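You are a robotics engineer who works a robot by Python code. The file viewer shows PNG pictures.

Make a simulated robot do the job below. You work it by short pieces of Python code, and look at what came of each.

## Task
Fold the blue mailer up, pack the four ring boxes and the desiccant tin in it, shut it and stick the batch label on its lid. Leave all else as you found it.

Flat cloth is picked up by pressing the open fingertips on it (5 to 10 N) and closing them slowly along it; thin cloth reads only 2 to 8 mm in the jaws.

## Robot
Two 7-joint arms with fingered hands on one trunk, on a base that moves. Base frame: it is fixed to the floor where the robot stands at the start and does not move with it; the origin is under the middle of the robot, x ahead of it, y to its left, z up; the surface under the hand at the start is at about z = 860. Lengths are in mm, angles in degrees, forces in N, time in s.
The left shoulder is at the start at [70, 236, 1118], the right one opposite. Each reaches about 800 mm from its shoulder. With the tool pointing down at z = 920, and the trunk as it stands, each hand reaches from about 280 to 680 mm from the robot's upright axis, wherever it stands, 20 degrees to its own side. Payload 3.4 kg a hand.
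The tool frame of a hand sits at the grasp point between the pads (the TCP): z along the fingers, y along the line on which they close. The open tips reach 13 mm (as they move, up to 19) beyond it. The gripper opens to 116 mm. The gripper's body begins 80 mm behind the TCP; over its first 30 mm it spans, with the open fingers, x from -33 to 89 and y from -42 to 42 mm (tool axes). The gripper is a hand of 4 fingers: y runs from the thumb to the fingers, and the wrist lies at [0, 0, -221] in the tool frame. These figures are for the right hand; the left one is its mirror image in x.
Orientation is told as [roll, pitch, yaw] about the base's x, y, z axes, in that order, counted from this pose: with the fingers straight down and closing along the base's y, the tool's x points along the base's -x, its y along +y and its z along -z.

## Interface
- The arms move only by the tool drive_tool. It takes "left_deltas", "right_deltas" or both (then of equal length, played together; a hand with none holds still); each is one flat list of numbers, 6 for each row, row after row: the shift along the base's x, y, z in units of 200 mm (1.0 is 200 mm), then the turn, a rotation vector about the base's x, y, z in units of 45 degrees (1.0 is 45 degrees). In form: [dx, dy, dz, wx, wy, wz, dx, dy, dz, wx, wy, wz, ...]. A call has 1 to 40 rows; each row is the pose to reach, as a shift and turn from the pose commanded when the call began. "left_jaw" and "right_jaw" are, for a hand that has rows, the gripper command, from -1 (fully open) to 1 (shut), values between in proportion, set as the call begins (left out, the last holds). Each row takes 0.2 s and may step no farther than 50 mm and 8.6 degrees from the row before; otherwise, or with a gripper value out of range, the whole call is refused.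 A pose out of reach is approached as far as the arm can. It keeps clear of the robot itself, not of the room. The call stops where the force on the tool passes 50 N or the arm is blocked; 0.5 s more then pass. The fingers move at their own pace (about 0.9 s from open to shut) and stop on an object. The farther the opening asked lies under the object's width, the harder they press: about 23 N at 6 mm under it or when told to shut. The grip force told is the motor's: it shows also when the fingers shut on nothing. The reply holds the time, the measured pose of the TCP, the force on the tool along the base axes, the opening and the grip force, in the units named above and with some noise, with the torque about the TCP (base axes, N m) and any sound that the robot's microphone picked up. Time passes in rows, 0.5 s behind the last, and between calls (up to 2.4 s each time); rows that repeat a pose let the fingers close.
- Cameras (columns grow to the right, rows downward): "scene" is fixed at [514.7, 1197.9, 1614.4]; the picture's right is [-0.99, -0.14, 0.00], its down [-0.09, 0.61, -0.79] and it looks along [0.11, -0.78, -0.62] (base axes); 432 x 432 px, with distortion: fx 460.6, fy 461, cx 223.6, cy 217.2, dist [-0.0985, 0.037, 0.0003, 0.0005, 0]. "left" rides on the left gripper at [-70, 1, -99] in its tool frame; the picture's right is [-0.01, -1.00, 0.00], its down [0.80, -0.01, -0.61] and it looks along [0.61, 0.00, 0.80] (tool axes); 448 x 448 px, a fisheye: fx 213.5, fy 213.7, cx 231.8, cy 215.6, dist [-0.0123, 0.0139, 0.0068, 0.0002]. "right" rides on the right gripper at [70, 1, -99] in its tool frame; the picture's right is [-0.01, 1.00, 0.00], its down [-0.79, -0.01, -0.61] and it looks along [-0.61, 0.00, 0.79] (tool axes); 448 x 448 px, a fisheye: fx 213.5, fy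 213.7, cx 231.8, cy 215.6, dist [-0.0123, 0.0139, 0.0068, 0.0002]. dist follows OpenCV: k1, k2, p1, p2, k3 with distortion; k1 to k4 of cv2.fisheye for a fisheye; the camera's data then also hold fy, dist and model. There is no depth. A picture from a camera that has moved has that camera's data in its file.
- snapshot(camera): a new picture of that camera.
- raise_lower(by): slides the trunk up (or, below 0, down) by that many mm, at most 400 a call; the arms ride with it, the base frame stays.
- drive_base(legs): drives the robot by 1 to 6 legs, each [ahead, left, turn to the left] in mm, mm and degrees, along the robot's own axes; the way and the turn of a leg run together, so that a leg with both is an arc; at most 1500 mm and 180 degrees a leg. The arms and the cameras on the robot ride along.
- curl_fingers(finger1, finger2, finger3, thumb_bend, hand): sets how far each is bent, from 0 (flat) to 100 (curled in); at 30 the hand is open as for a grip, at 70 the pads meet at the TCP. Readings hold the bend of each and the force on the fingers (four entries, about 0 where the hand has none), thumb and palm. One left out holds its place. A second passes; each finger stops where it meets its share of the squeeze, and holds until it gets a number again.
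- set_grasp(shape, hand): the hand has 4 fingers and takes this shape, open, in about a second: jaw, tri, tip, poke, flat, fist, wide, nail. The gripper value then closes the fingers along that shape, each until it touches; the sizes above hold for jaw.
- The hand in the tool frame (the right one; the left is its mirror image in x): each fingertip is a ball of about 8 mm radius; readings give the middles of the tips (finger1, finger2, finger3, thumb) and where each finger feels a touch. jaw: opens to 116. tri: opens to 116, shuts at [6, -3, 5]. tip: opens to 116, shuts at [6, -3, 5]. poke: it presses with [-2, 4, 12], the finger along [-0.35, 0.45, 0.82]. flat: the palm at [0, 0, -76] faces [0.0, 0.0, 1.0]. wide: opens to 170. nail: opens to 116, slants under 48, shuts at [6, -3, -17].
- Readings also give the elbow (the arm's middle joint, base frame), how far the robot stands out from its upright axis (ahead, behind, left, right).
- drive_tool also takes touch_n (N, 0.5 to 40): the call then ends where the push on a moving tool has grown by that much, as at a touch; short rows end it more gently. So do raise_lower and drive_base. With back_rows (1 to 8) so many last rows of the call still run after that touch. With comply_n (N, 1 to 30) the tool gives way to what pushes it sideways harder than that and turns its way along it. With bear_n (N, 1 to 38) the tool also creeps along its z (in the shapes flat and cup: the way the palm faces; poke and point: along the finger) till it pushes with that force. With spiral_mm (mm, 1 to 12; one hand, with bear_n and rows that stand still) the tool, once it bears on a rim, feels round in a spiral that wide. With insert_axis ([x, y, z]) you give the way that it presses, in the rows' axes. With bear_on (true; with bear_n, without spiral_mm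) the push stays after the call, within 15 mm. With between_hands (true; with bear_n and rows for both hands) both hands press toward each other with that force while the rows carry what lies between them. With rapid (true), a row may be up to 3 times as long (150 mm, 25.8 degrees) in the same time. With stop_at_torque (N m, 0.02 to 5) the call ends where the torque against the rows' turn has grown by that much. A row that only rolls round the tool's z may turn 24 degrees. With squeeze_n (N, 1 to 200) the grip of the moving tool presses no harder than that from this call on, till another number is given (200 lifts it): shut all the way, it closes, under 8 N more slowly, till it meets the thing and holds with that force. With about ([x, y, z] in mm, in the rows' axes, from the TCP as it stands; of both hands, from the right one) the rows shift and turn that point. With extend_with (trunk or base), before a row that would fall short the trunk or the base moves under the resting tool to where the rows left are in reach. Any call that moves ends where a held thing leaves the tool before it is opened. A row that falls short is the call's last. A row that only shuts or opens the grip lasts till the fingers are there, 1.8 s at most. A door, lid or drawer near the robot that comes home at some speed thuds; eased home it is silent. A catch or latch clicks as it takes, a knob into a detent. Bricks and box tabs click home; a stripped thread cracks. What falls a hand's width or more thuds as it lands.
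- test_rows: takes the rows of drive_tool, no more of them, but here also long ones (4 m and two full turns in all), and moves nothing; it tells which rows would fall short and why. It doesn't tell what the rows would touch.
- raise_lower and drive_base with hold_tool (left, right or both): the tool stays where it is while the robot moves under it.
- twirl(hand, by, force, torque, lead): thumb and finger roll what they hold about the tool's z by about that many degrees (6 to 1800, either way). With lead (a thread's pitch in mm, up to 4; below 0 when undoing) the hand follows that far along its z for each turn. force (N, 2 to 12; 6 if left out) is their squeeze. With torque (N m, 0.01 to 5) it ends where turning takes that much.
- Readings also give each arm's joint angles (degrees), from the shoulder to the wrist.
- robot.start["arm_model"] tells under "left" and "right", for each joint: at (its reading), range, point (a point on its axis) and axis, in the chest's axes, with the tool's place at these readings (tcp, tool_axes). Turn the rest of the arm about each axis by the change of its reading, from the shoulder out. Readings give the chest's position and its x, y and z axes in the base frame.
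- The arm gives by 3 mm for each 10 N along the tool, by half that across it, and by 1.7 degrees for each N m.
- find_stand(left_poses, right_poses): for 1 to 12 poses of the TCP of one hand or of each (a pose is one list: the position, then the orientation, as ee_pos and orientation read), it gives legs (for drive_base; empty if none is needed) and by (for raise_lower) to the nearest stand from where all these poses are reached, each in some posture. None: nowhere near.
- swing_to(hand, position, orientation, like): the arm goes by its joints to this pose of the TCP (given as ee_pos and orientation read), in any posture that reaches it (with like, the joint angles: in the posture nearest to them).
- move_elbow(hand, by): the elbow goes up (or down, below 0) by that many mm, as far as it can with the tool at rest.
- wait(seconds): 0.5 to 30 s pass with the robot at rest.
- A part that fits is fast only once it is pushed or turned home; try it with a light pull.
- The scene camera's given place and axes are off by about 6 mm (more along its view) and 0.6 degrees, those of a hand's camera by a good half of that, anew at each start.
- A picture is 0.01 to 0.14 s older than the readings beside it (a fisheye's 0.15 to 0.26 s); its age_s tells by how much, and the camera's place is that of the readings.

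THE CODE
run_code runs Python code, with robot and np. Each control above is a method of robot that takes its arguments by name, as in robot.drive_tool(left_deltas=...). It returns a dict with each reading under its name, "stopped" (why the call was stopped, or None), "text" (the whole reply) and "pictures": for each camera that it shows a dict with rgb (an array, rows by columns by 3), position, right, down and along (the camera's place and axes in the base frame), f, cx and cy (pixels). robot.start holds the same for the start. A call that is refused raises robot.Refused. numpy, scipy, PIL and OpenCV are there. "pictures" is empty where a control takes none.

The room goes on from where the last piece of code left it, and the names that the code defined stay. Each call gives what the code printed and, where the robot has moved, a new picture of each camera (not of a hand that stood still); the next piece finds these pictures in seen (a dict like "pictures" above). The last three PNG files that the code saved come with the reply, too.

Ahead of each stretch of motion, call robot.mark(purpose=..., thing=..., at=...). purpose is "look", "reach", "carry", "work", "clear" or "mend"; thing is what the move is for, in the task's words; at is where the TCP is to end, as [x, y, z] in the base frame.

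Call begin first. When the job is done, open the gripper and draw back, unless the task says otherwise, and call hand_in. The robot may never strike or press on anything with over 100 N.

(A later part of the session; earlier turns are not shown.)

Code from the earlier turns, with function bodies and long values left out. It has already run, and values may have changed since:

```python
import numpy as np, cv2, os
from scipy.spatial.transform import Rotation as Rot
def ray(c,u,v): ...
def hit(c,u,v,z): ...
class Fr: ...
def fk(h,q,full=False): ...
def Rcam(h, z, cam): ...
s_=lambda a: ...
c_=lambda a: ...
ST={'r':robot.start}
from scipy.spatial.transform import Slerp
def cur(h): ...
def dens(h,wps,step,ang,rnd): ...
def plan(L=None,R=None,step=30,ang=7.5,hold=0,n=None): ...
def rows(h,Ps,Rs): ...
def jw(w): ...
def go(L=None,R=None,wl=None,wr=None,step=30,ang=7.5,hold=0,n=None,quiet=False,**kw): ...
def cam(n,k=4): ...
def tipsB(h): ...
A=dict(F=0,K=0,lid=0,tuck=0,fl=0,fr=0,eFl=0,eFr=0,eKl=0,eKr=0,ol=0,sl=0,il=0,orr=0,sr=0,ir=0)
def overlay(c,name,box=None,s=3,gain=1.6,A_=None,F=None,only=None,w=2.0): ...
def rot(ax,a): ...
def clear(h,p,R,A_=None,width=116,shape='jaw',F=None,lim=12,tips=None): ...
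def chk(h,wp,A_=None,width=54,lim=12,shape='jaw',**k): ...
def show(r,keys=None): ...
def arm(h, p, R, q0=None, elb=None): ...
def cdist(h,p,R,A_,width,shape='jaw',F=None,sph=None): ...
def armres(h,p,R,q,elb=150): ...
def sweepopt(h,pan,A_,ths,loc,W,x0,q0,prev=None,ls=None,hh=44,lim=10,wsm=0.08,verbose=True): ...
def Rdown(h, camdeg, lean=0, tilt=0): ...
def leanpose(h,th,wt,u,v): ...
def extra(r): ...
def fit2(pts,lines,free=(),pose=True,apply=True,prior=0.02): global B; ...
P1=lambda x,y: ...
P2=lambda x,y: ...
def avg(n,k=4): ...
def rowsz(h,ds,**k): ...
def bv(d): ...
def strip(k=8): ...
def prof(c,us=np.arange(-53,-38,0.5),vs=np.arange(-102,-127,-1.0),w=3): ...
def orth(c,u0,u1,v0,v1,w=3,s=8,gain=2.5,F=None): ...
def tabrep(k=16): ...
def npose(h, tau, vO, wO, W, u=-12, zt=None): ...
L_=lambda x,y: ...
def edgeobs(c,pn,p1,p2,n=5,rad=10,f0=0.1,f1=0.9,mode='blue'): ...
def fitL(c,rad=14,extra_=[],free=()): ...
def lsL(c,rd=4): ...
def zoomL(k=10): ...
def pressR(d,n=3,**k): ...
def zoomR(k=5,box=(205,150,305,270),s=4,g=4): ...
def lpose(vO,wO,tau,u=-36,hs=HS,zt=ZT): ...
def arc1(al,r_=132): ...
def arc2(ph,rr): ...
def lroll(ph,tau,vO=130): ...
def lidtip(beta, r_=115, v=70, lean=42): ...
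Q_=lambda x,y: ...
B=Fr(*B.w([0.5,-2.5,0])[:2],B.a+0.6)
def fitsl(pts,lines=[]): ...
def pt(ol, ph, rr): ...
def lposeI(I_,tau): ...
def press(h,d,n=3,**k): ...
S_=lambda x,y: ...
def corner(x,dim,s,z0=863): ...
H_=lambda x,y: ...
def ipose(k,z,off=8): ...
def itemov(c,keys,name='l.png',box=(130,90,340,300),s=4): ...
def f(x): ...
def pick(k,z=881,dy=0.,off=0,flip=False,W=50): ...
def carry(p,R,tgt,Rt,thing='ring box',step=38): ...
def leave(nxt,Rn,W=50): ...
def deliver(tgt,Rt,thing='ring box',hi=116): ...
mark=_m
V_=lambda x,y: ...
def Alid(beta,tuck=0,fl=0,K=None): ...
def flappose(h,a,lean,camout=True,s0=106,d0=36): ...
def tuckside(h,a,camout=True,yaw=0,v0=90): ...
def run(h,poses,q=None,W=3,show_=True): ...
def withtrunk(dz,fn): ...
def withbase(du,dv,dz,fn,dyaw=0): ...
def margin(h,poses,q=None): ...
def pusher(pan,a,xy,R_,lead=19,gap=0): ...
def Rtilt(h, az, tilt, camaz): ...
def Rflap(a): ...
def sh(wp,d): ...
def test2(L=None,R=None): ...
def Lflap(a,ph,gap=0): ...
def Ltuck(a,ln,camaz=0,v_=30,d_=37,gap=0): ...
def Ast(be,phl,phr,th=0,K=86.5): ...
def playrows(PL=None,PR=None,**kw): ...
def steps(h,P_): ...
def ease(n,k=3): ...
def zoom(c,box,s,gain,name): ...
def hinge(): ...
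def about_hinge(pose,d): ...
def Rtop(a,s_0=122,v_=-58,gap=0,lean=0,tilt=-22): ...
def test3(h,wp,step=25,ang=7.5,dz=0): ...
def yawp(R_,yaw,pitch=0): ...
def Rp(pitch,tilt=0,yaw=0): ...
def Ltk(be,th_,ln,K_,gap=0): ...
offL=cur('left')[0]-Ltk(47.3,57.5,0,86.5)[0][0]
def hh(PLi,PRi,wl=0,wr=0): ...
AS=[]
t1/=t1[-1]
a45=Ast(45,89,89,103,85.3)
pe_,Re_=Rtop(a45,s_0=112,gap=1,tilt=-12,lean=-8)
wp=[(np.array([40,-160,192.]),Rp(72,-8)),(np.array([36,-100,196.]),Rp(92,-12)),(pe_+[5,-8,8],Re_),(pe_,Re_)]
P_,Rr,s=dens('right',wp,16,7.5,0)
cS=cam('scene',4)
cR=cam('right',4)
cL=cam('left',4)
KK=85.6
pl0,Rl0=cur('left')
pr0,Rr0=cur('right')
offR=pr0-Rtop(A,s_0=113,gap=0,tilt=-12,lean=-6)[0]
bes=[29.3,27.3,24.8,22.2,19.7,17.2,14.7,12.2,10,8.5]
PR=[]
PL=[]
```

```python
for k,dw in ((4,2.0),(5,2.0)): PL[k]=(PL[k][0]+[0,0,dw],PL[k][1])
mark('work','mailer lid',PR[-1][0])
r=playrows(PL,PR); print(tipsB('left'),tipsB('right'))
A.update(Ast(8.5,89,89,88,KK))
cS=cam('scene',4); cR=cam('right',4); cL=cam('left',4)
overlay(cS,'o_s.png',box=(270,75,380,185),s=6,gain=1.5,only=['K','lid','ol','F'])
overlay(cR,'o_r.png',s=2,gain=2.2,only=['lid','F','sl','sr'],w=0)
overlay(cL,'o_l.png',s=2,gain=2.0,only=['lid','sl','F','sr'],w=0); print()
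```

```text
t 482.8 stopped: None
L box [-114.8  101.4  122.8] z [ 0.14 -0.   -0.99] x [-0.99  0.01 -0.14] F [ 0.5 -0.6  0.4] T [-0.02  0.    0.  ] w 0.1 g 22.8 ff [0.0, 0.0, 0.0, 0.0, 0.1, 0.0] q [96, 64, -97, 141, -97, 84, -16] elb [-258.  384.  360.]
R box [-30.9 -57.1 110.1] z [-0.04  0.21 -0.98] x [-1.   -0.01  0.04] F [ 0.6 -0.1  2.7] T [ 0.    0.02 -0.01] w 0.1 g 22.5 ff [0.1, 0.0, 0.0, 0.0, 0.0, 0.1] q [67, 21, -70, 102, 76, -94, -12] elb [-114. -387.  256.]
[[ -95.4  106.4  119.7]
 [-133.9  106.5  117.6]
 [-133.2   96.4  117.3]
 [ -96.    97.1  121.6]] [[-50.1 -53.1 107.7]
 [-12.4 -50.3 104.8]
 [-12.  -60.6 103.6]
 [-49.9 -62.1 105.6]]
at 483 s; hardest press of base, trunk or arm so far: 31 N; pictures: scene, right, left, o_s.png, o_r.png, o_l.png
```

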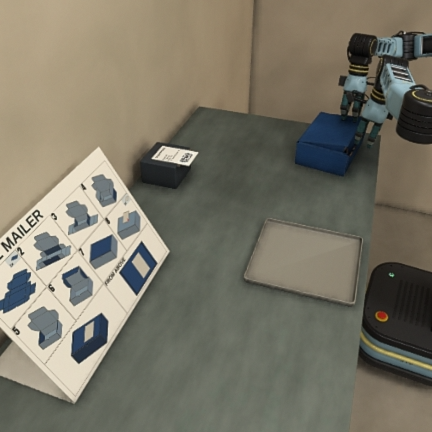

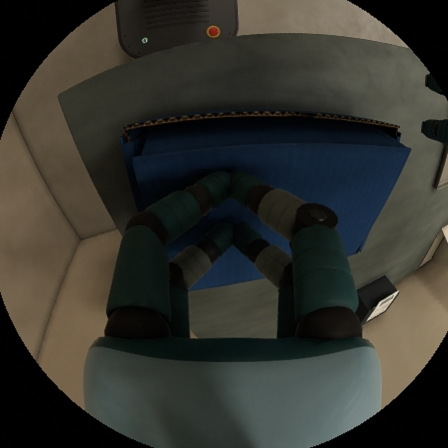

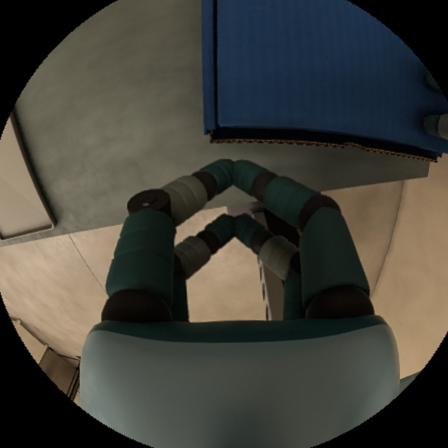

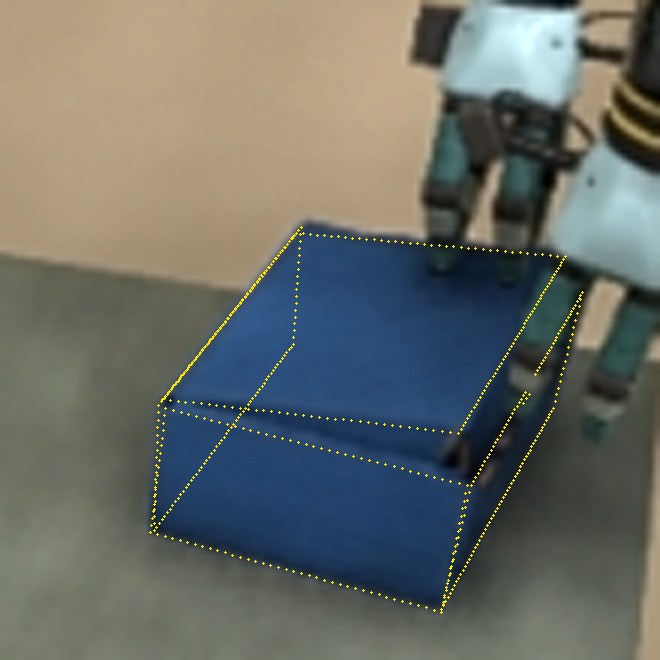

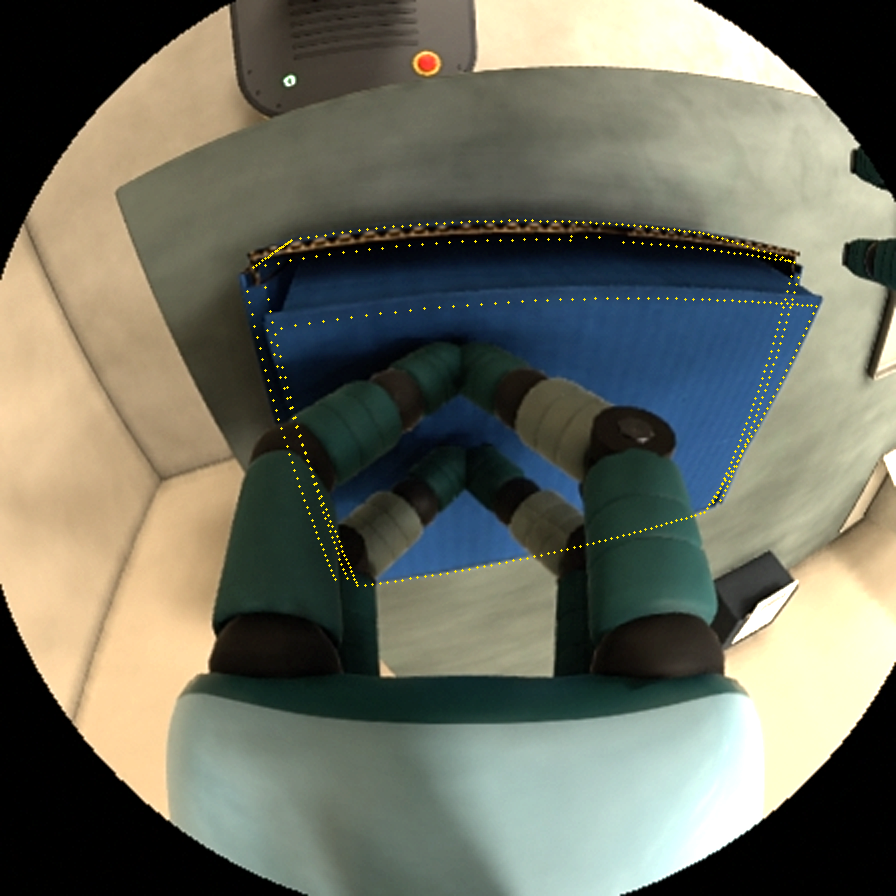

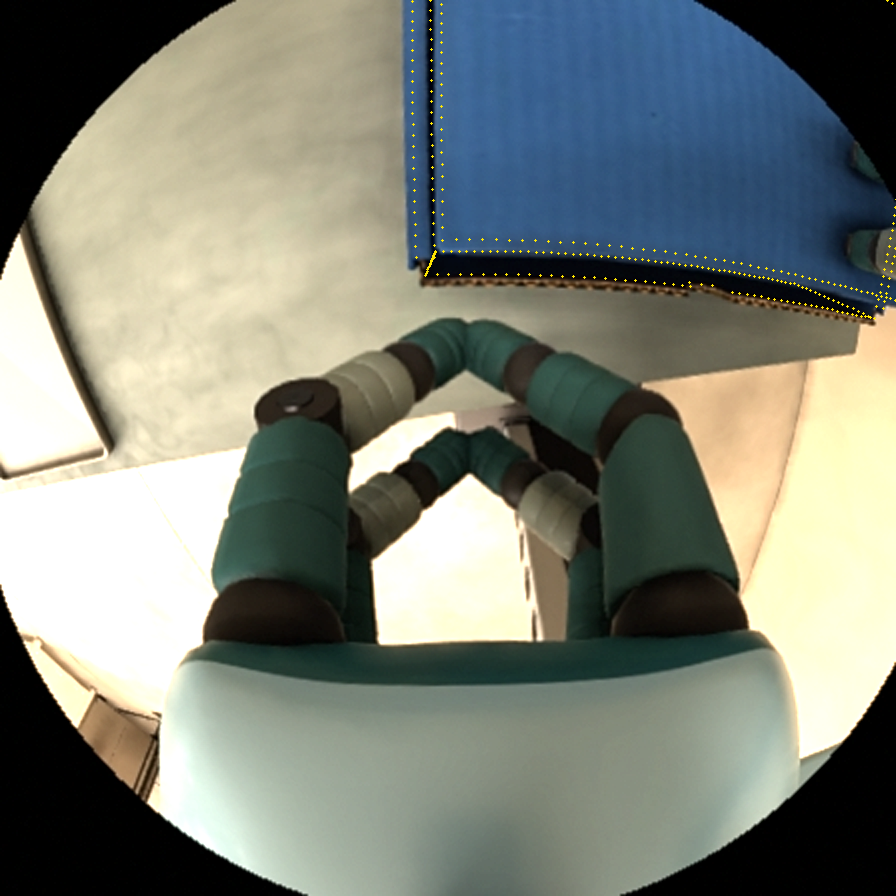

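```python
pr0,Rr0=cur('right'); Re_=Rdown('right',180,0,-12)
mark('work','mailer lid',[-33,-58,85])
r=go(R=[(np.array([-32.5,-58,97]),Re_),(np.array([-33,-58,78]),Re_)],step=4,touch_n=10)
print(tipsB('right')); extra(r)
```

```text
t 485.1 stopped: stopped in row 8 (right hand): the force on the tool changed by as much as was asked; the commanded pose now lies on the row's line, as far along as the tool got
L box [-114.9  101.6  122.6] z [ 0.14 -0.   -0.99] x [-0.99  0.01 -0.14] F [-0.2 -0.4 -0.5] T [0.04 0.01 0.  ] w 0.1 g 23.5 ff [0.0, 0.0, 0.1, 0.0, 0.1, 0.0] q [99, 64, -100, 141, -96, 84, -16] elb [-259.  384.  363.]
R box [-33.8 -58.1  87.9] z [ 0.01  0.21 -0.98] x [-1.    0.   -0.01] F [-0.8 -0.3  2.7] T [ 0.   -0.04  0.01] w 0.1 g 22.8 ff [0.0, 0.0, 0.1, 0.1, 0.1, 0.0] q [67, 22, -73, 104, 72, -90, -10] elb [-117. -395.  249.]
[[-52.8 -53.9  84.6]
 [-15.  -51.5  83.5]
 [-14.9 -61.2  83.3]
 [-52.6 -63.   82.4]]
["stopped in row 8 (right hand): the force on the tool changed by as much as was asked; the commanded pose now lies on the row's line, as far along as the tool got"] ['stopped', 'text', 'clock', "right joints allow a turn about the tool's z of", 'hardest press of base, trunk or arm so far', 'stopped in row 8 (right hand)', 'pictures']
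at 485 s; hardest press of base, trunk or arm so far: 31 N; pictures: scene, right
```

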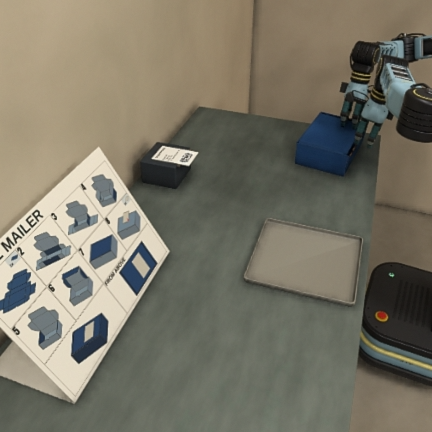

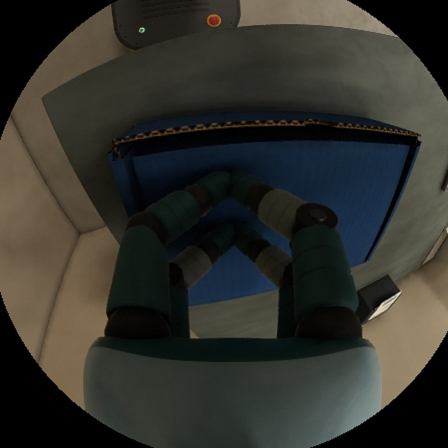

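```python
cS=cam('scene',16); cR=cam('right',12)
zoom(cS,(132,132,208,196),14,1.0,'z_s.png')
zoom(cR,(345,265,415,335),14,1.5,'z_r.png')
print(cR['position'],cS['position'])
```

```text
[ 203.8964664  -159.30980609 1045.39538357] [ 513.00558538 1209.26065496 1618.58391631]
at 485 s; hardest press of base, trunk or arm so far: 31 N; pictures: z_s.png, z_r.png
```

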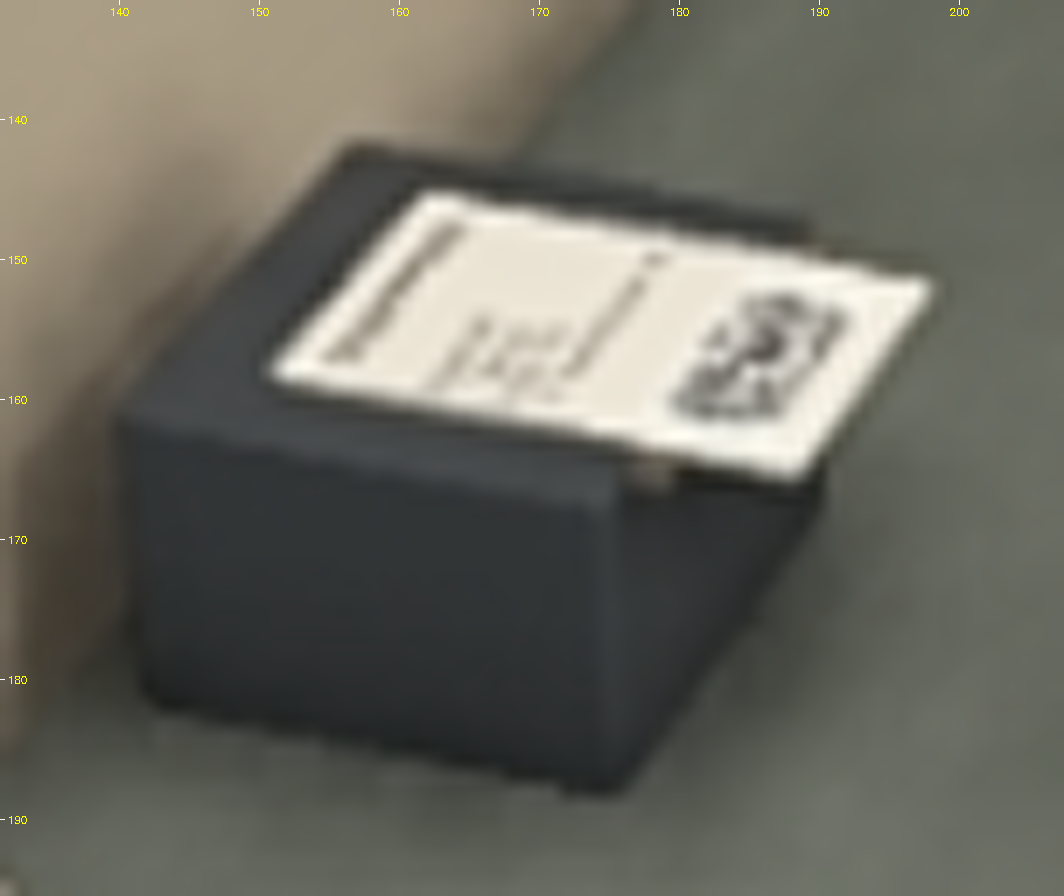

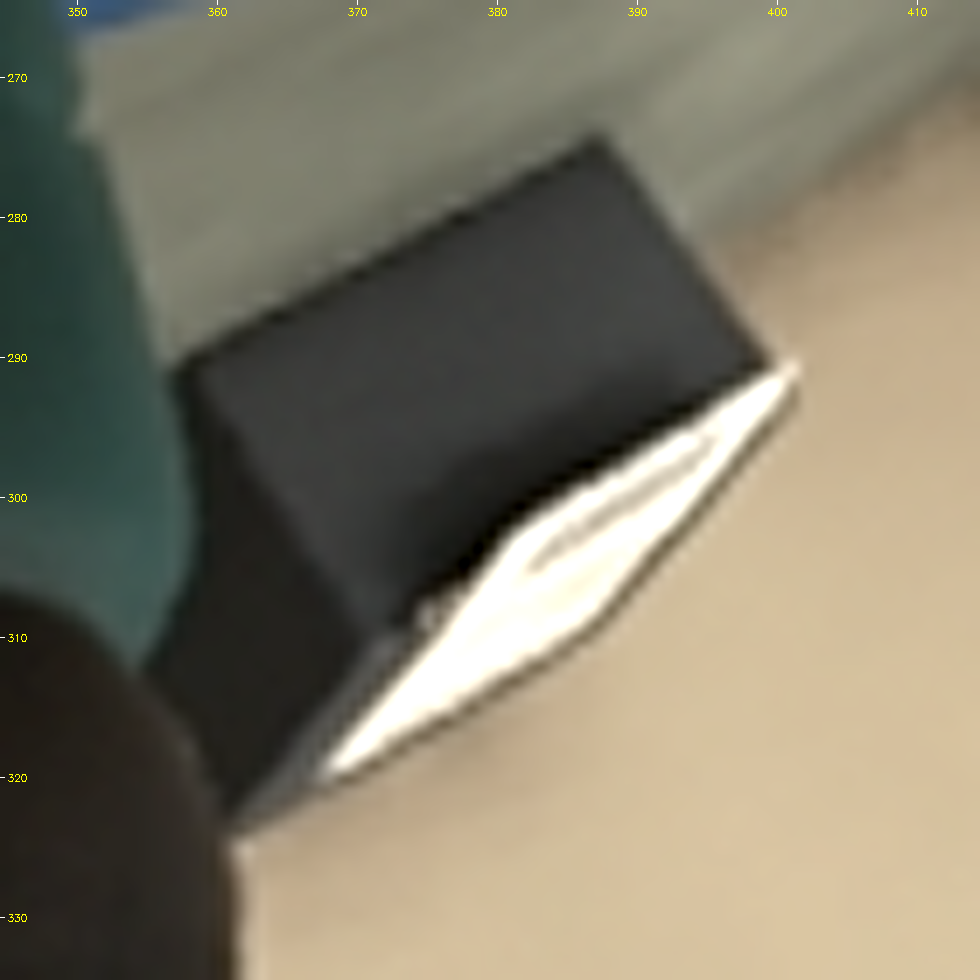

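```python
Ssc={'far-r':(161.8,145.0),'far-l':(150.5,158.6),'near-l':(188.5,165.5),'near-r':(198.4,151.7),'Dtfr':(189.5,147),'Dtbr':(156.5,141.7),'Dbfl':(175.8,188.3),'Dbfr':(190.5,168)}
Src={'far-r':(367.5,320.3),'far-l':(386.7,308.7),'near-l':(401.7,290),'near-r':(381,302.5),'Dtfr':(370.7,309.5),'Dtbr':(361,324.5),'Dbfl':(387.5,273.8),'Dbfr':(357.7,290.5)}
def tri2(obs):
    A_=np.zeros((3,3)); b_=np.zeros(3); ds=[]
    for c_0,uv in obs:
        d_=np.array(ray(c_0,*uv),float).ravel()[-3:]; d_/=np.linalg.norm(d_); M=np.eye(3)-np.outer(d_,d_); A_+=M; b_+=M@c_0['position']; ds.append(M)
    X=np.linalg.solve(A_,b_); return X,[round(float(np.linalg.norm(M@(X-o_[0]['position']))),1) for M,o_ in zip(ds,obs)]
LB={}
for k in Ssc:
    X,e=tri2([(cS,Ssc[k]),(cR,Src[k])]); LB[k]=X; print(k,X.round(1),e,B.b(X).round())
```

```text
far-r [846.5  47.7 938. ] [1.1, 1.1] [424. 334.  78.]
far-l [860.6 124.5 936.3] [0.9, 0.9] [412. 411.  76.]
near-l [747.5 142.  935.2] [0.4, 0.4] [299. 389.  75.]
near-r [733.2  65.4 935.6] [0.9, 0.9] [311. 312.  76.]
Dtfr [763.6  42.1 932.8] [3.2, 3.2] [348. 301.  73.]
Dtbr [867.2  29.8 936.6] [2.0, 2.0] [449. 324.  77.]
Dbfl [784.  155.1 862.2] [1.4, 1.4] [329. 414.   2.]
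Dbfr [764.  41. 863.] [0.3, 0.3] [348. 300.   3.]
at 485 s; hardest press of base, trunk or arm so far: 31 N; pictures: none, as the robot has not moved
```

```python
A.update(Ast(0,89,89,86,86)); 
cn=B.b((LB['near-r']+LB['near-l'])/2); cf=B.b((LB['far-r']+LB['far-l'])/2); ax_=cf-cn; LY=np.degrees(np.arctan2(ax_[1],ax_[0])); print(cn,cf,LY)
def Rlab(yaw,pitch,camleft=True):
    z_=np.array([c_(pitch)*c_(yaw),c_(pitch)*s_(yaw),-s_(pitch)]); return Rcam('left',z_,np.array([-s_(yaw),c_(yaw),0])*(1 if camleft else -1))
for cl_ in (True,False):
    Rk=Rlab(LY,8,cl_); pk=np.r_[cn[:2]+13*np.array([c_(LY),s_(LY)]),76]-4*Rk[:,2]
    Rpl=Rlab(0,27,cl_); ppl=np.array([-36,-19,123.])
    for dz in (-100,-170,-240):
        q_,e_,el_=withtrunk(dz,lambda:arm('left',pk,Rk)); print('pick',cl_,dz,q_.round(),round(e_,1),el_.round())
    for du,dz in ((0,0),(0,-100),(0,-170),(-120,-170),(-180,-170)):
        q2,e_,el_=withbase(du,0,dz,lambda:arm('left',ppl,Rpl,q_)); print('  place',du,dz,q2.round(),round(e_,1),el_.round())
```

```text
[305.18630514 350.96687038  75.39050044] [417.72748656 372.38727115  77.18433581] 10.7764298626591
pick True -100 [  48.    3.   27.   56. -155.   24.  -42.] 0.1 [-175.  181.   80.]
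pick True -170 [  52.   35.  -27.   62. -164.   25.   27.] 0.5 [-201.  297.   53.]
pick True -240 [  98.   50. -103.   64. -161.   22.   81.] 0.1 [-204.  342.  125.]
  place 0 0 [ 114.    8. -134.  139. -152.   93.  143.] 0.1 [-136.  174.  438.]
  place 0 -100 [ 129.   19. -119.  144. -134.   87.  131.] 5.4 [-180.  217.  402.]
  place 0 -170 [ 134.   29. -108.  144. -122.   86.  117.] 2.1 [-210.  258.  345.]
  place -120 -170 [ 121.   31. -109.  123. -134.   76.  101.] 0.0 [-300.  270.  295.]
  place -180 -170 [ 117.   28. -109.  110. -135.   69.   94.] 0.0 [-347.  258.  281.]
pick False -100 [  45.   24.  -11.   56. -164.   17. -171.] 0.4 [-201.  258.   85.]
pick False -170 [  53.   36.  -29.   62. -164.   25. -151.] 0.8 [-201.  300.   55.]
pick False -240 [  98.   49. -103.   64. -161.   22.  -99.] 0.1 [-204.  342.  125.]
  place 0 0 [ 121.    1. -137.  139. -147.   88.  -29.] 0.1 [-147.  141.  468.]
  place 0 -100 [ 133.   17. -121.  144. -132.   85.  -47.] 5.5 [-188.  207.  417.]
  place 0 -170 [ 135.   28. -108.  144. -122.   86.  -62.] 2.1 [-212.  257.  348.]
  place -120 -170 [ 121.   31. -110.  123. -134.   76.  -79.] 0.0 [-301.  269.  297.]
  place -180 -170 [ 117.   28. -109.  110. -135.   69.  -86.] 0.0 [-347.  258.  282.]
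at 485 s; hardest press of base, trunk or arm so far: 31 N; pictures: none, as the robot has not moved
```

```python
pl0,Rl0=cur('left')
def labpath(cl_,dz1,dz2,pitch=8):
    Rk=Rlab(LY,pitch,cl_); pk=np.r_[cn[:2]+13*np.array([c_(LY),s_(LY)]),76]-4*Rk[:,2]
    Rpl=Rlab(0,27,cl_); ppl=np.array([-36,-19,123.]); sl=Slerp([0,1],Rot.from_matrix([Rl0,Rk])); sl2=Slerp([0,1],Rot.from_matrix([Rk,Rpl]))
    up1=np.array([0,0,-dz1]); up2=np.array([0,0,-dz2])
    w1=[(np.array([-20,200,190.]),sl(0.2).as_matrix()),(np.array([120,290,215.]),sl(0.65).as_matrix()),(pk-75*Rk[:,2]+up1,Rk),(pk+up1,Rk),(pk-50*Rk[:,2]+[0,0,25]+up1,Rk)]
    w2=[(pk-50*Rk[:,2]+[0,0,25]+up1+[-1,0,0],Rk),(np.array([120,170,200.])+up2,sl2(0.5).as_matrix()),(ppl+[0,0,50]+up2,Rpl),(ppl+up2,Rpl),(ppl-30*Rpl[:,2]+up2,Rpl)]
    return w1,w2
for cl_ in (True,False):
    for dz1 in (-110,-160):
        w1,w2=labpath(cl_,dz1,0); print(cl_,dz1,end=' '); test3('left',w1,step=30)
    for dz2 in (-110,-50,0,60):
        w1,w2=labpath(cl_,-130,dz2); print('  place',dz2,end=' '); test3('left',w1+w2,step=40,ang=10)
```

```text
True -110 23 every row is in reach 
True -160 23 left hand would fall short: row 19, 20, 22, 23 (row 19: joint 5 at its end (1 is at the shoulder); short by 14.0 mm and 2.0 degrees; another posture of the arm reaches the last pose; with extend_with the robot looks for a place from which the rows are in reach) [259. 342. 244.]
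  place -110 31 left hand would fall short: row 17, 18, 19, 20, 21, 22, 23, 24, 25, 26, 27, 28, 29, 30, 31 (row 17: joint 5 at its end (1 is at the shoulder); short by 35.0 mm and 0.0 degrees; the last pose is in reach with the trunk moved by -100.0 mm; with extend_with the robot looks for a place from which the rows are in reach) [260. 338. 241.]
  place -50 31 left hand would fall short: row 17, 18, 19, 20, 21, 22, 23, 24, 25, 26, 27, 28, 29, 30, 31 (row 17: joint 5 at its end (1 is at the shoulder); short by 29.0 mm and 0.0 degrees; the last pose is in reach with the trunk moved by 50.0 mm; with extend_with the robot looks for a place from which the rows are in reach) [263. 342. 239.]
  place 0 31 left hand would fall short: row 17, 18, 19, 20, 21, 22, 23, 24, 25, 26, 27, 28, 29, 30, 31 (row 17: joint 5 at its end (1 is at the shoulder); short by 31.0 mm and 0.0 degrees; another posture of the arm reaches the last pose; with extend_with the robot looks for a place from which the rows are in reach) [262. 341. 238.]
  place 60 32 left hand would fall short: row 17, 18, 19, 20, 21, 22, 23, 24, 25, 26, 27, 28, 29, 30, 31, 32 (row 17: joint 5 at its end (1 is at the shoulder); short by 20.0 mm and 0.0 degrees; another posture of the arm reaches the last pose; with extend_with the robot looks for a place from which the rows are in reach) [272. 345. 234.]
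False -110 21 left hand would fall short: row 15, 16, 17, 18, 19, 20, 21 (row 15: joint 5 at its end (1 is at the shoulder); short by 26.0 mm and 8.0 degrees; another posture of the arm reaches the last pose; with extend_with the robot looks for a place from which the rows are in reach) [205. 324. 202.]
False -160 21 left hand would fall short: row 15, 16, 17, 18, 19, 20, 21 (row 15: joint 5 at its end (1 is at the shoulder); short by 8.0 mm and 3.0 degrees; another posture of the arm reaches the last pose; with extend_with the robot looks for a place from which the rows are in reach) [205. 324. 237.]
  place -110 30 left hand would fall short: row 11, 12, 13, 14, 15, 16, 17, 18, 27, 28, 29, 30 (row 11: joint 5 at its end (1 is at the shoulder); short by 14.0 mm and 4.0 degrees; the last pose is in reach with the trunk moved by -150.0 mm; with extend_with the robot looks for a place from which the rows are in reach) [197. 321. 216.]
  place -50 30 left hand would fall short: row 11, 12, 13, 14, 15, 16, 17, 18, 19, 20, 21, 26, 27, 28, 30 (row 11: joint 5 at its end (1 is at the shoulder); short by 14.0 mm and 4.0 degrees; the last pose is in reach with the trunk moved by 50.0 mm; with extend_with the robot looks for a place from which the rows are in reach) [193. 320. 216.]
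  place 0 30 left hand would fall short: row 11, 12, 13, 14, 15, 16, 17, 18, 19, 20, 21, 22, 23, 24, 25 (row 11: joint 5 at its end (1 is at the shoulder); short by 15.0 mm and 4.0 degrees; another posture of the arm reaches the last pose; with extend_with the robot looks for a place from which the rows are in reach) [194. 320. 216.]
  place 60 30 left hand would fall short: row 11, 12, 13, 14, 15, 16, 17, 18, 19, 20, 21, 22, 23, 24, 25, 26, 27, 28, 29, 30 (row 11: joint 5 at its end (1 is at the shoulder); short by 18.0 mm and 5.0 degrees; another posture of the arm reaches the last pose; with extend_with the robot looks for a place from which the rows are in reach) [200. 322. 216.]
at 485 s; hardest press of base, trunk or arm so far: 31 N; pictures: scene
```

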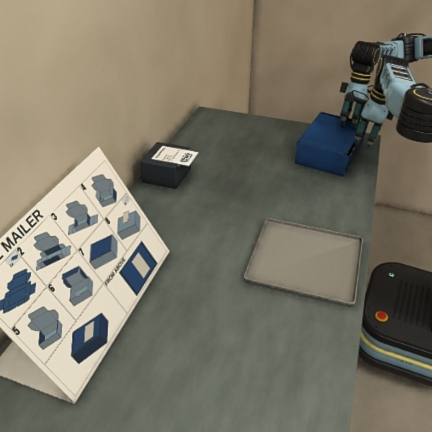

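```python
Rk=Rlab(LY,8,True); pk=np.r_[cn[:2]+13*np.array([c_(LY),s_(LY)]),76]-4*Rk[:,2]
DZ=-130
pre=pk-85*Rk[:,2]+[0,0,-DZ+25]
def fkB(h,q):
    r=ST['r']; C=np.array(r['chest axes']).T; c0=np.array(r['chest position']); p2,t2,pts=fk(h,q,True)
    return B.b(C@p2+c0),B.R.T@C@t2,[B.b(C@x_+c0) for x_ in pts]
qn=np.array(ST['r']['left_joint angles'])
for q0_ in ([90,45,-90,70,20,-25,-100],[70,45,-60,70,20,-25,-120],[110,40,-120,70,20,-25,-80]):
    q_,e_,el_=arm('left',pre,Rk,q0_,elb=260); print(q_.round(),round(e_,1),el_.round())
    q2,e_,el_=withtrunk(DZ,lambda:arm('left',pk,Rk,q_,elb=130)); print('   pick',q2.round(),round(e_,1),el_.round())
qS,_,_=arm('left',pre,Rk,[90,45,-90,70,20,-25,-100],elb=260)
for f_ in np.linspace(0,1,11):
    p_,R_,pts_=fkB('left',qn+(qS-qn)*f_); print(round(f_,1),p_.round(),R_[:,2].round(2),pts_[3].round(),clear('left',p_,R_,A,20,lim=25),hh((p_,R_),cur('right')))
```

```text
[ 68.  66. -74.  92.  -1. -34. -95.] 0.0 [-274.  386.  300.]
   pick [ 70.  46. -76.  59.  -8. -20. -91.] 0.0 [-202.  331.  151.]
[ 68.  66. -74.  92.  -1. -34. -95.] 0.0 [-274.  386.  300.]
   pick [ 70.  46. -76.  59.  -8. -20. -91.] 0.0 [-202.  331.  151.]
[ 68.  66. -75.  92.  -1. -34. -94.] 0.0 [-274.  386.  301.]
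   pick [ 70.  46. -76.  59.  -8. -20. -91.] 0.0 [-202.  331.  151.]
0.0 [-116.   99.  124.] [ 0.14 -0.   -0.99] [-260.  382.  364.] [] 82.0
0.1 [-112.   53.  127.] [ 0.05 -0.26 -0.97] [-260.  383.  357.] [] 54.0
0.2 [-95.  12. 147.] [ 0.02 -0.5  -0.86] [-260.  383.  350.] [] 22.0
0.3 [-64. -18. 178.] [ 0.07 -0.71 -0.71] [-260.  383.  344.] [] 3.0
0.4 [-17. -30. 215.] [ 0.19 -0.84 -0.51] [-261.  384.  337.] [] -6.0
0.5 [ 40. -19. 252.] [ 0.37 -0.87 -0.32] [-263.  384.  331.] [] 30.0
0.6 [101.  17. 281.] [ 0.57 -0.81 -0.15] [-264.  385.  324.] [] 91.0
0.7 [159.  77. 297.] [ 0.77 -0.64 -0.04] [-266.  385.  318.] [] 160.0
0.8 [204. 155. 296.] [ 0.92 -0.4  -0.  ] [-269.  386.  312.] [] 216.0
0.9 [230. 245. 278.] [ 0.99 -0.11 -0.04] [-271.  386.  306.] [] 252.0
1.0 [231. 337. 243.] [ 0.97  0.19 -0.14] [-274.  386.  300.] [] 280.0
at 485 s; hardest press of base, trunk or arm so far: 31 N; pictures: none, as the robot has not moved
```

```python
import re
def test4(h,wp,step=25,ang=7.5):
    Ps,Rs=plan(**{('L' if h=='left' else 'R'):wp},step=step,ang=ang)[h]
    idx=np.unique(np.linspace(0,len(Ps)-1,min(40,len(Ps))).round().astype(int))
    t_=robot.test_rows(**{h+'_deltas':rows(h,Ps[idx],Rs[idx])})['text'].split('\n')[0]
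    m_=re.search(r'short: row ([\d, ]+) \(row \d+: ([^;]*); (short by [^;)]*)',t_)
    return 'ok' if m_ is None and 'every' in t_ else (f"{len(idx)}: rows {m_.group(1)[:3]}..{m_.group(1)[-3:]} {m_.group(2)[:28]} {m_.group(3)}" if m_ else t_[:200])
for pitch in (12,16,20):
    for dz1 in (-60,-110,-160,-220):
        w1,w2=labpath(True,dz1,0,pitch); print(pitch,dz1,test4('left',w1,step=30))
```

```text
12 -60 ok
12 -110 23: rows 19,.. 23 joint 5 at its end (1 is at  short by 17.0 mm and 1.0 degrees
12 -160 ok
12 -220 ok
16 -60 22: rows 18..18 joint 5 at its end (1 is at  short by 8.0 mm and 1.0 degrees
16 -110 ok
16 -160 ok
16 -220 ok
20 -60 ok
20 -110 ok
20 -160 ok
20 -220 ok
at 485 s; hardest press of base, trunk or arm so far: 31 N; pictures: scene
```

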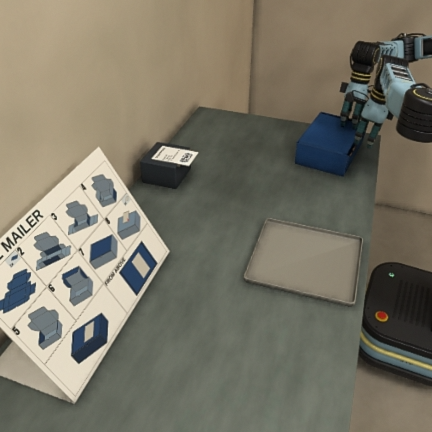

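```python
for pitch in (18,22,26):
    for dz1,dz2 in ((0,0),(-60,-60),(-60,0),(-110,0),(-110,50)):
        w1,w2=labpath(True,dz1,dz2,pitch); print(pitch,dz1,dz2,test4('left',w1,step=30),'|',test4('left',w1+w2,step=35,ang=9))
    Rk=Rlab(LY,pitch,True); pk=np.r_[cn[:2]+13*np.array([c_(LY),s_(LY)]),76]-4*Rk[:,2]
    for dz in (0,-60,-110):
        q_,e_,el_=withtrunk(dz,lambda:arm('left',pk,Rk,[80,40,-80,50,-140,25,30])); print('    ',dz,q_.round(),round(e_,1),el_.round())
```

```text
18 0 0 ok | 36: rows 20,.. 36 joint 5 at its end (1 is at  short by 27.0 mm and 0.0 degrees
18 -60 -60 ok | 35: rows 31,.. 35 joint 4, 5 at its end (1 is  short by 22.0 mm and 1.0 degrees
18 -60 0 ok | 35: rows 21,.. 26 joint 5 at its end (1 is at  short by 29.0 mm and 1.0 degrees
18 -110 0 ok | 35: rows 25..25 joint 5 at its end (1 is at  short by 13.0 mm and 1.0 degrees
18 -110 50 ok | 35: rows 22,.. 32 joint 5 at its end (1 is at  short by 17.0 mm and 0.0 degrees
     0 [  48.   15.    2.   38. -153.   16.  -20.] 0.1 [-181.  226.  189.]
     -60 [  53.   34.  -38.   51. -159.   21.   29.] 0.1 [-196.  289.  160.]
     -110 [  69.   44.  -67.   56. -153.   23.   50.] 0.1 [-197.  323.  166.]
22 0 0 ok | 36: rows 22,.. 23 joint 5 at its end (1 is at  short by 23.0 mm and 0.0 degrees
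22 -60 -60 ok | 35: rows 31,.. 35 joint 4 at its end (1 is at  short by 18.0 mm and 0.0 degrees
22 -60 0 ok | ok
22 -110 0 ok | ok
22 -110 50 ok | 35: rows 24,.. 29 joint 5 at its end (1 is at  short by 24.0 mm and 1.0 degrees
     0 [  54.   28.  -38.   38. -153.   16.   20.] 0.1 [-183.  266.  217.]
     -60 [  68.   41.  -71.   50. -149.   21.   48.] 0.1 [-188.  310.  208.]
     -110 [  82.   45.  -90.   55. -141.   22.   54.] 0.0 [-189.  325.  204.]
26 0 0 ok | ok
26 -60 -60 ok | 35: rows 31,.. 35 joint 4 at its end (1 is at  short by 12.0 mm and 0.0 degrees
26 -60 0 ok | ok
26 -110 0 ok | ok
26 -110 50 ok | 35: rows 25,.. 27 joint 5 at its end (1 is at  short by 8.0 mm and 1.0 degrees
     0 [  69.   34.  -82.   36. -139.   14.   45.] 0.1 [-171.  284.  263.]
     -60 [  80.   41.  -94.   48. -134.   19.   51.] 0.0 [-178.  309.  243.]
     -110 [  87.   43.  -97.   52. -127.   24.   46.] 0.0 [-183.  319.  218.]
at 485 s; hardest press of base, trunk or arm so far: 31 N; pictures: scene
```

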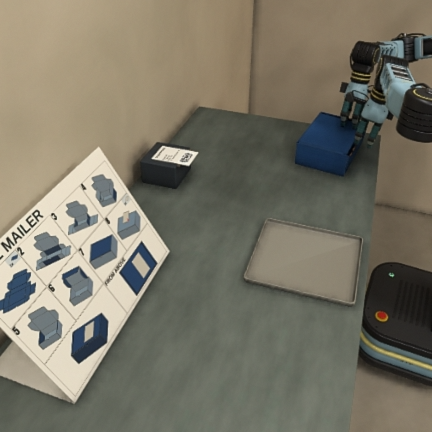

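```python
PIT=17
Rk=Rlab(LY,PIT,True); dl=np.array([c_(LY),s_(LY),0]); pk=np.r_[cn[:2],76]+13*dl-4*Rk[:,2]
pl0,Rl0=cur('left'); sl=Slerp([0,1],Rot.from_matrix([Rl0,Rlab(LY,24,True)]))
pre=pk-62*dl+[0,0,22]
wpL=[(np.array([-70,160,150.]),sl(0.1).as_matrix()),(np.array([40,255,160.]),sl(0.45).as_matrix()),(np.array([170,318,130.]),sl(0.88).as_matrix()),(pre,Rlab(LY,21,True))]
chk('left',wpL,A,width=26,lim=25)
Rpl=Rlab(0,28,True); ppl=np.array([-36,-19,124.])
back=[(pk-20*dl,Rk),(pk,Rk),(pk-25*dl+[0,0,25],Rlab(LY,22,True)),(pk-70*dl+[0,0,80],Rlab(LY,32,True)),(np.array([110,170,190.]),Rlab(5,36,True)),(ppl+[10,30,50],Rlab(0,32,True)),(ppl,Rpl),(ppl-30*Rpl[:,2],Rpl)]
print(test4('left',wpL+back,step=35,ang=9))
pr0,Rr0=cur('right'); Rwt=Rdown('right',270,0,0)
wpR=[(pr0+[0,0,18],Rr0),(np.array([15,-75,140.]),Rdown('right',215,0,-8)),(np.array([70,-90,150.]),Rwt)]
chk('right',wpR,A,width=0,lim=10)
print(test4('right',wpR+[(np.array([60,-19,95.]),Rwt),(np.array([5,-19,85.]),Rwt)]))
```

```text
rows 18
35: rows 15,.. 32 joint 5 at its end (1 is at  short by 7.0 mm and 1.0 degrees
rows 13
ok
at 485 s; hardest press of base, trunk or arm so far: 31 N; pictures: scene
```

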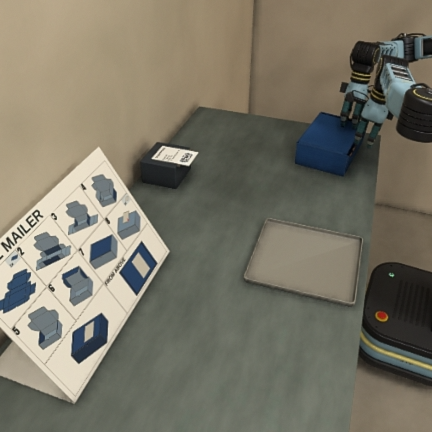

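```python
def mkL(pit,dy,ppre=4):
    Rk=Rlab(LY+dy,pit,True); pk=np.r_[cn[:2],76]+13*dl-4*Rk[:,2]
    sl=Slerp([0,1],Rot.from_matrix([Rl0,Rlab(LY+dy,pit+ppre+4,True)])); pre=pk-62*dl+[0,0,22]
    wpL=[(np.array([-70,160,150.]),sl(0.1).as_matrix()),(np.array([40,255,160.]),sl(0.45).as_matrix()),(np.array([170,318,130.]),sl(0.88).as_matrix()),(pre,Rlab(LY+dy,pit+ppre,True))]
    fw=[(pk-25*dl,Rk),(pk,Rk),(pk-25*dl+[0,0,25],Rlab(LY+dy,pit+5,True)),(pk-70*dl+[0,0,80],Rlab(LY+dy,36,True))]
    Rpl=rot([0,1,0],29)@Rlab(dy,0,True)
    bk=[(np.array([110,170,190.]),Rlab(dy,42,True)),(ppl+[10,30,50],Rlab(dy,35,True)),(ppl,Rpl),(ppl-30*Rpl[:,2],Rpl)]
    return wpL,fw,bk
for pit in (17,20,23,26):
    for dy in (0,-8):
        a_,b_,c_3=mkL(pit,dy); print(pit,dy,test4('left',a_+b_,step=24),'|',test4('left',a_+b_+c_3,step=32,ang=9))
```

```text
17 0 27: rows 20..20 joint 5 at its end (1 is at  short by 6.0 mm and 1.0 degrees | ok
17 -8 ok | 37: rows 33,.. 37 joint 4 at its end (1 is at  short by 7.0 mm and 0.0 degrees
20 0 ok | ok
20 -8 ok | 37: rows 33,.. 37 joint 4 at its end (1 is at  short by 7.0 mm and 0.0 degrees
23 0 ok | ok
23 -8 ok | 37: rows 33,.. 37 joint 4 at its end (1 is at  short by 8.0 mm and 0.0 degrees
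26 0 ok | ok
26 -8 ok | 37: rows 33,.. 37 joint 4 at its end (1 is at  short by 8.0 mm and 0.0 degrees
at 485 s; hardest press of base, trunk or arm so far: 31 N; pictures: scene
```

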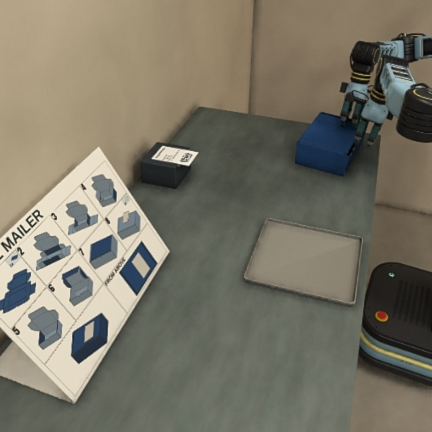

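```python
PIT=20; wpL,fw,bk=mkL(PIT,0)
mark('reach','batch label',fw[1][0])
r=go(L=wpL,R=wpR,wl=28,step=28,hold=1)
cS=cam('scene',8); cR=cam('right',6); cL=cam('left',8)
overlay(cR,'o_r.png',s=2,gain=2.2,only=['lid','F','sl','sr','orr'],w=0)
zoom(cL,(130,60,340,300),4,1.5,'z_l.png'); zoom(cS,(132,110,380,196),4,1.3,'z_s.png')
```

```text
t 490.4 stopped: None
L box [253.7 342.7  99.7] z [ 0.89  0.17 -0.41] x [ 0.19 -0.98  0.  ] F [-0.3  0.1 -0.1] T [ 0.04 -0.03  0.02] w 28.1 g 0.1 ff [0.0, 0.0, 0.0, 0.1, 0.0, 0.0] q [55, 53, -64, 74, -164, 29, 62] elb [-243.  355.  246.]
R box [ 69.1 -90.4 149.9] z [-0.01 -0.01 -1.  ] x [ 0.   -1.    0.01] F [ 0.2 -0.5  0.6] T [0.01 0.   0.  ] w 0.1 g 22.7 ff [0.1, 0.0, 0.0, 0.0, 0.0, 0.1] q [85, 12, -77, 74, 82, -100, -117] elb [ -95. -345.  326.]
at 490 s; hardest press of base, trunk or arm so far: 31 N; pictures: scene, right, left, o_r.png, z_l.png, z_s.png
```

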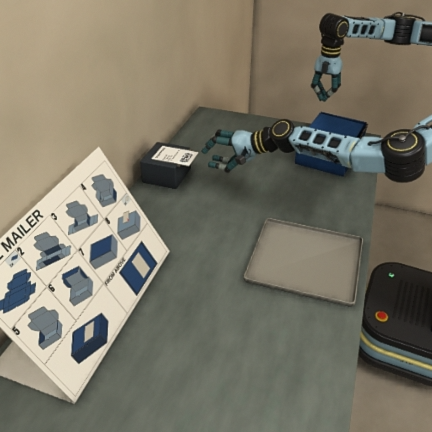

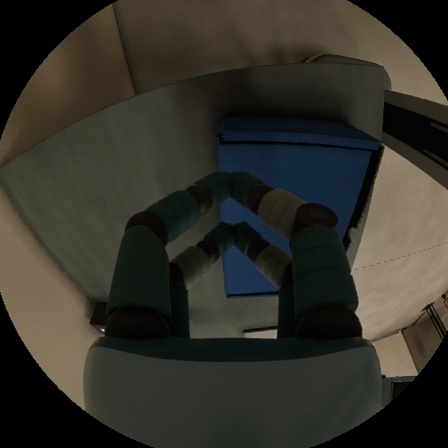

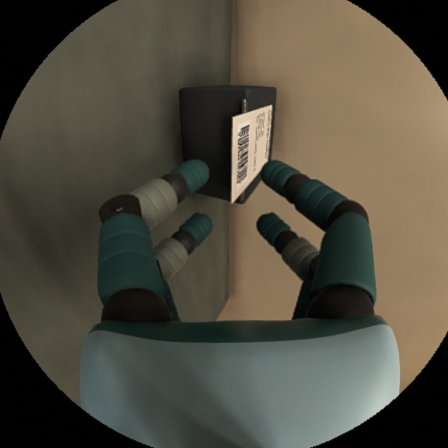

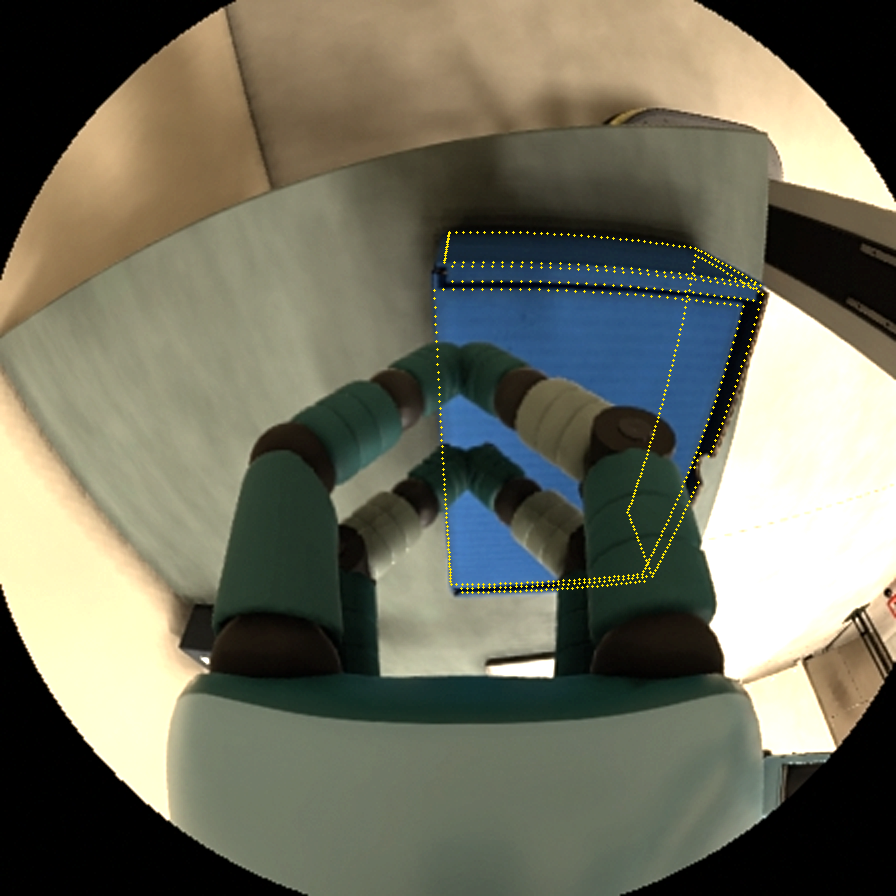

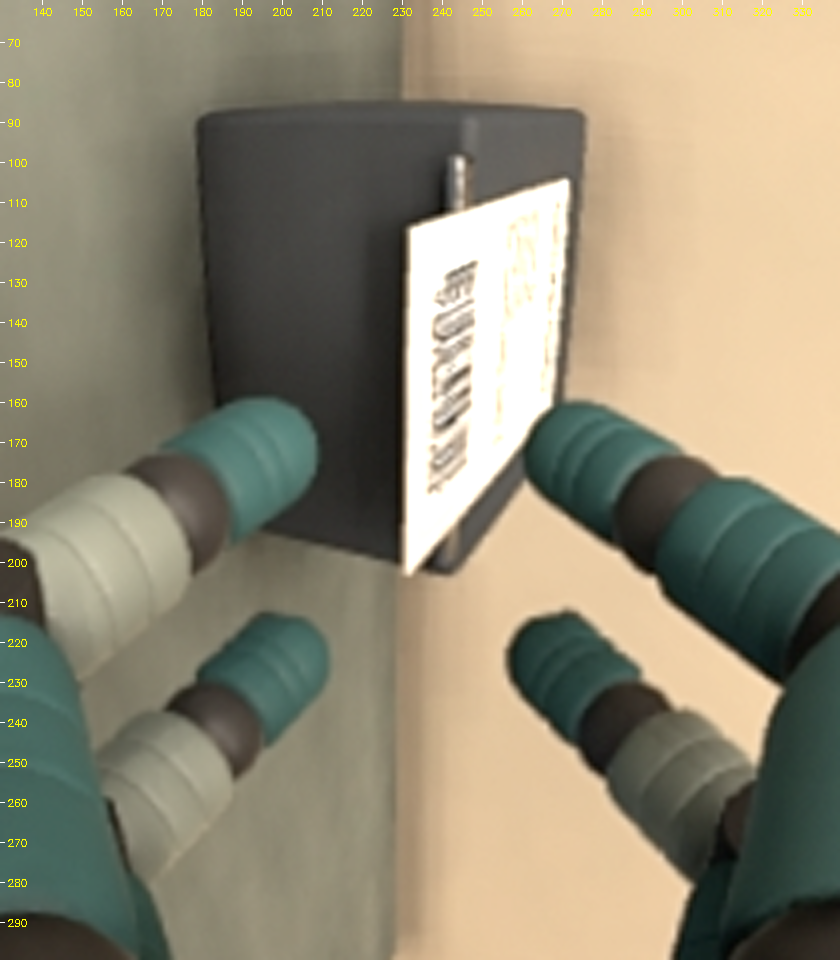

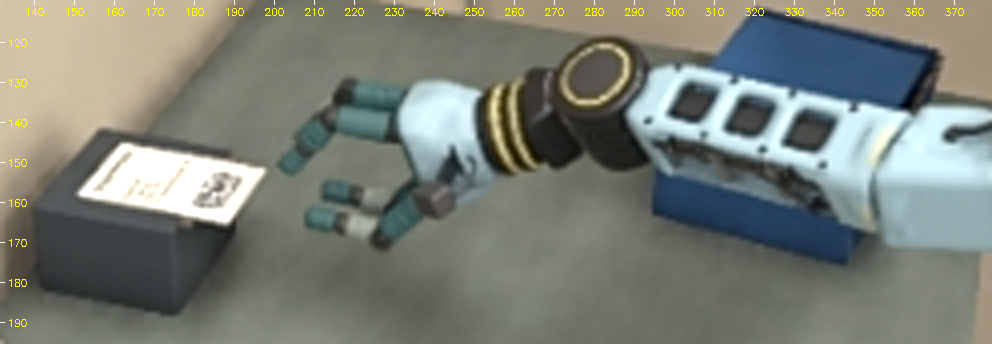

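```python
zoom(cL,(215,90,285,215),8,0.8,'z_l.png')
LL={'near-l':(231.3,116.2),'near-r':(230.2,203.3),'far-l':(271.6,103.8)}
for k in LL:
    X,e=tri2([(cS,Ssc[k]),(cL,LL[k])]); print(k,B.b(X).round(1),e,'old',B.b(LB[k]).round(1),'hit76',B.b(hit(cL,*LL[k],936)).round(1))
for nm,uv,uvs in (('Dbfl',(179,89),Ssc['Dbfl']),('Dtfl',(246.5,88.5),(175.3,167.3))):
    X,e=tri2([(cS,uvs),(cL,uv)]); print(nm,B.b(X).round(1),e)
print(test4('left',fw,step=12), test4('left',fw+bk,step=25))
print(tipsB('left'))
```

```text
near-l [298.6 390.2  75. ] [1.0, 1.0] old [299.1 389.4  75.2] hit76 [294.1 390.6  76. ]
near-r [310.4 315.3  76. ] [2.0, 2.0] old [311.3 312.5  75.6] hit76 [305.8 318.4  76. ]
far-l [411.9 410.8  76.6] [0.5, 0.5] old [411.5 411.   76.3] hit76 [412.5 411.   76. ]
Dbfl [327.7 416.3   4.5] [1.0, 1.0]
Dtfl [325.9 415.5  74.9] [1.1, 1.1]
ok ok
[[245.2 360.4  77.7]
 [252.6 322.7  77.7]
 [271.3 326.7 117.3]
 [263.  362.5 117.7]]
at 490 s; hardest press of base, trunk or arm so far: 31 N; pictures: scene, z_l.png
```

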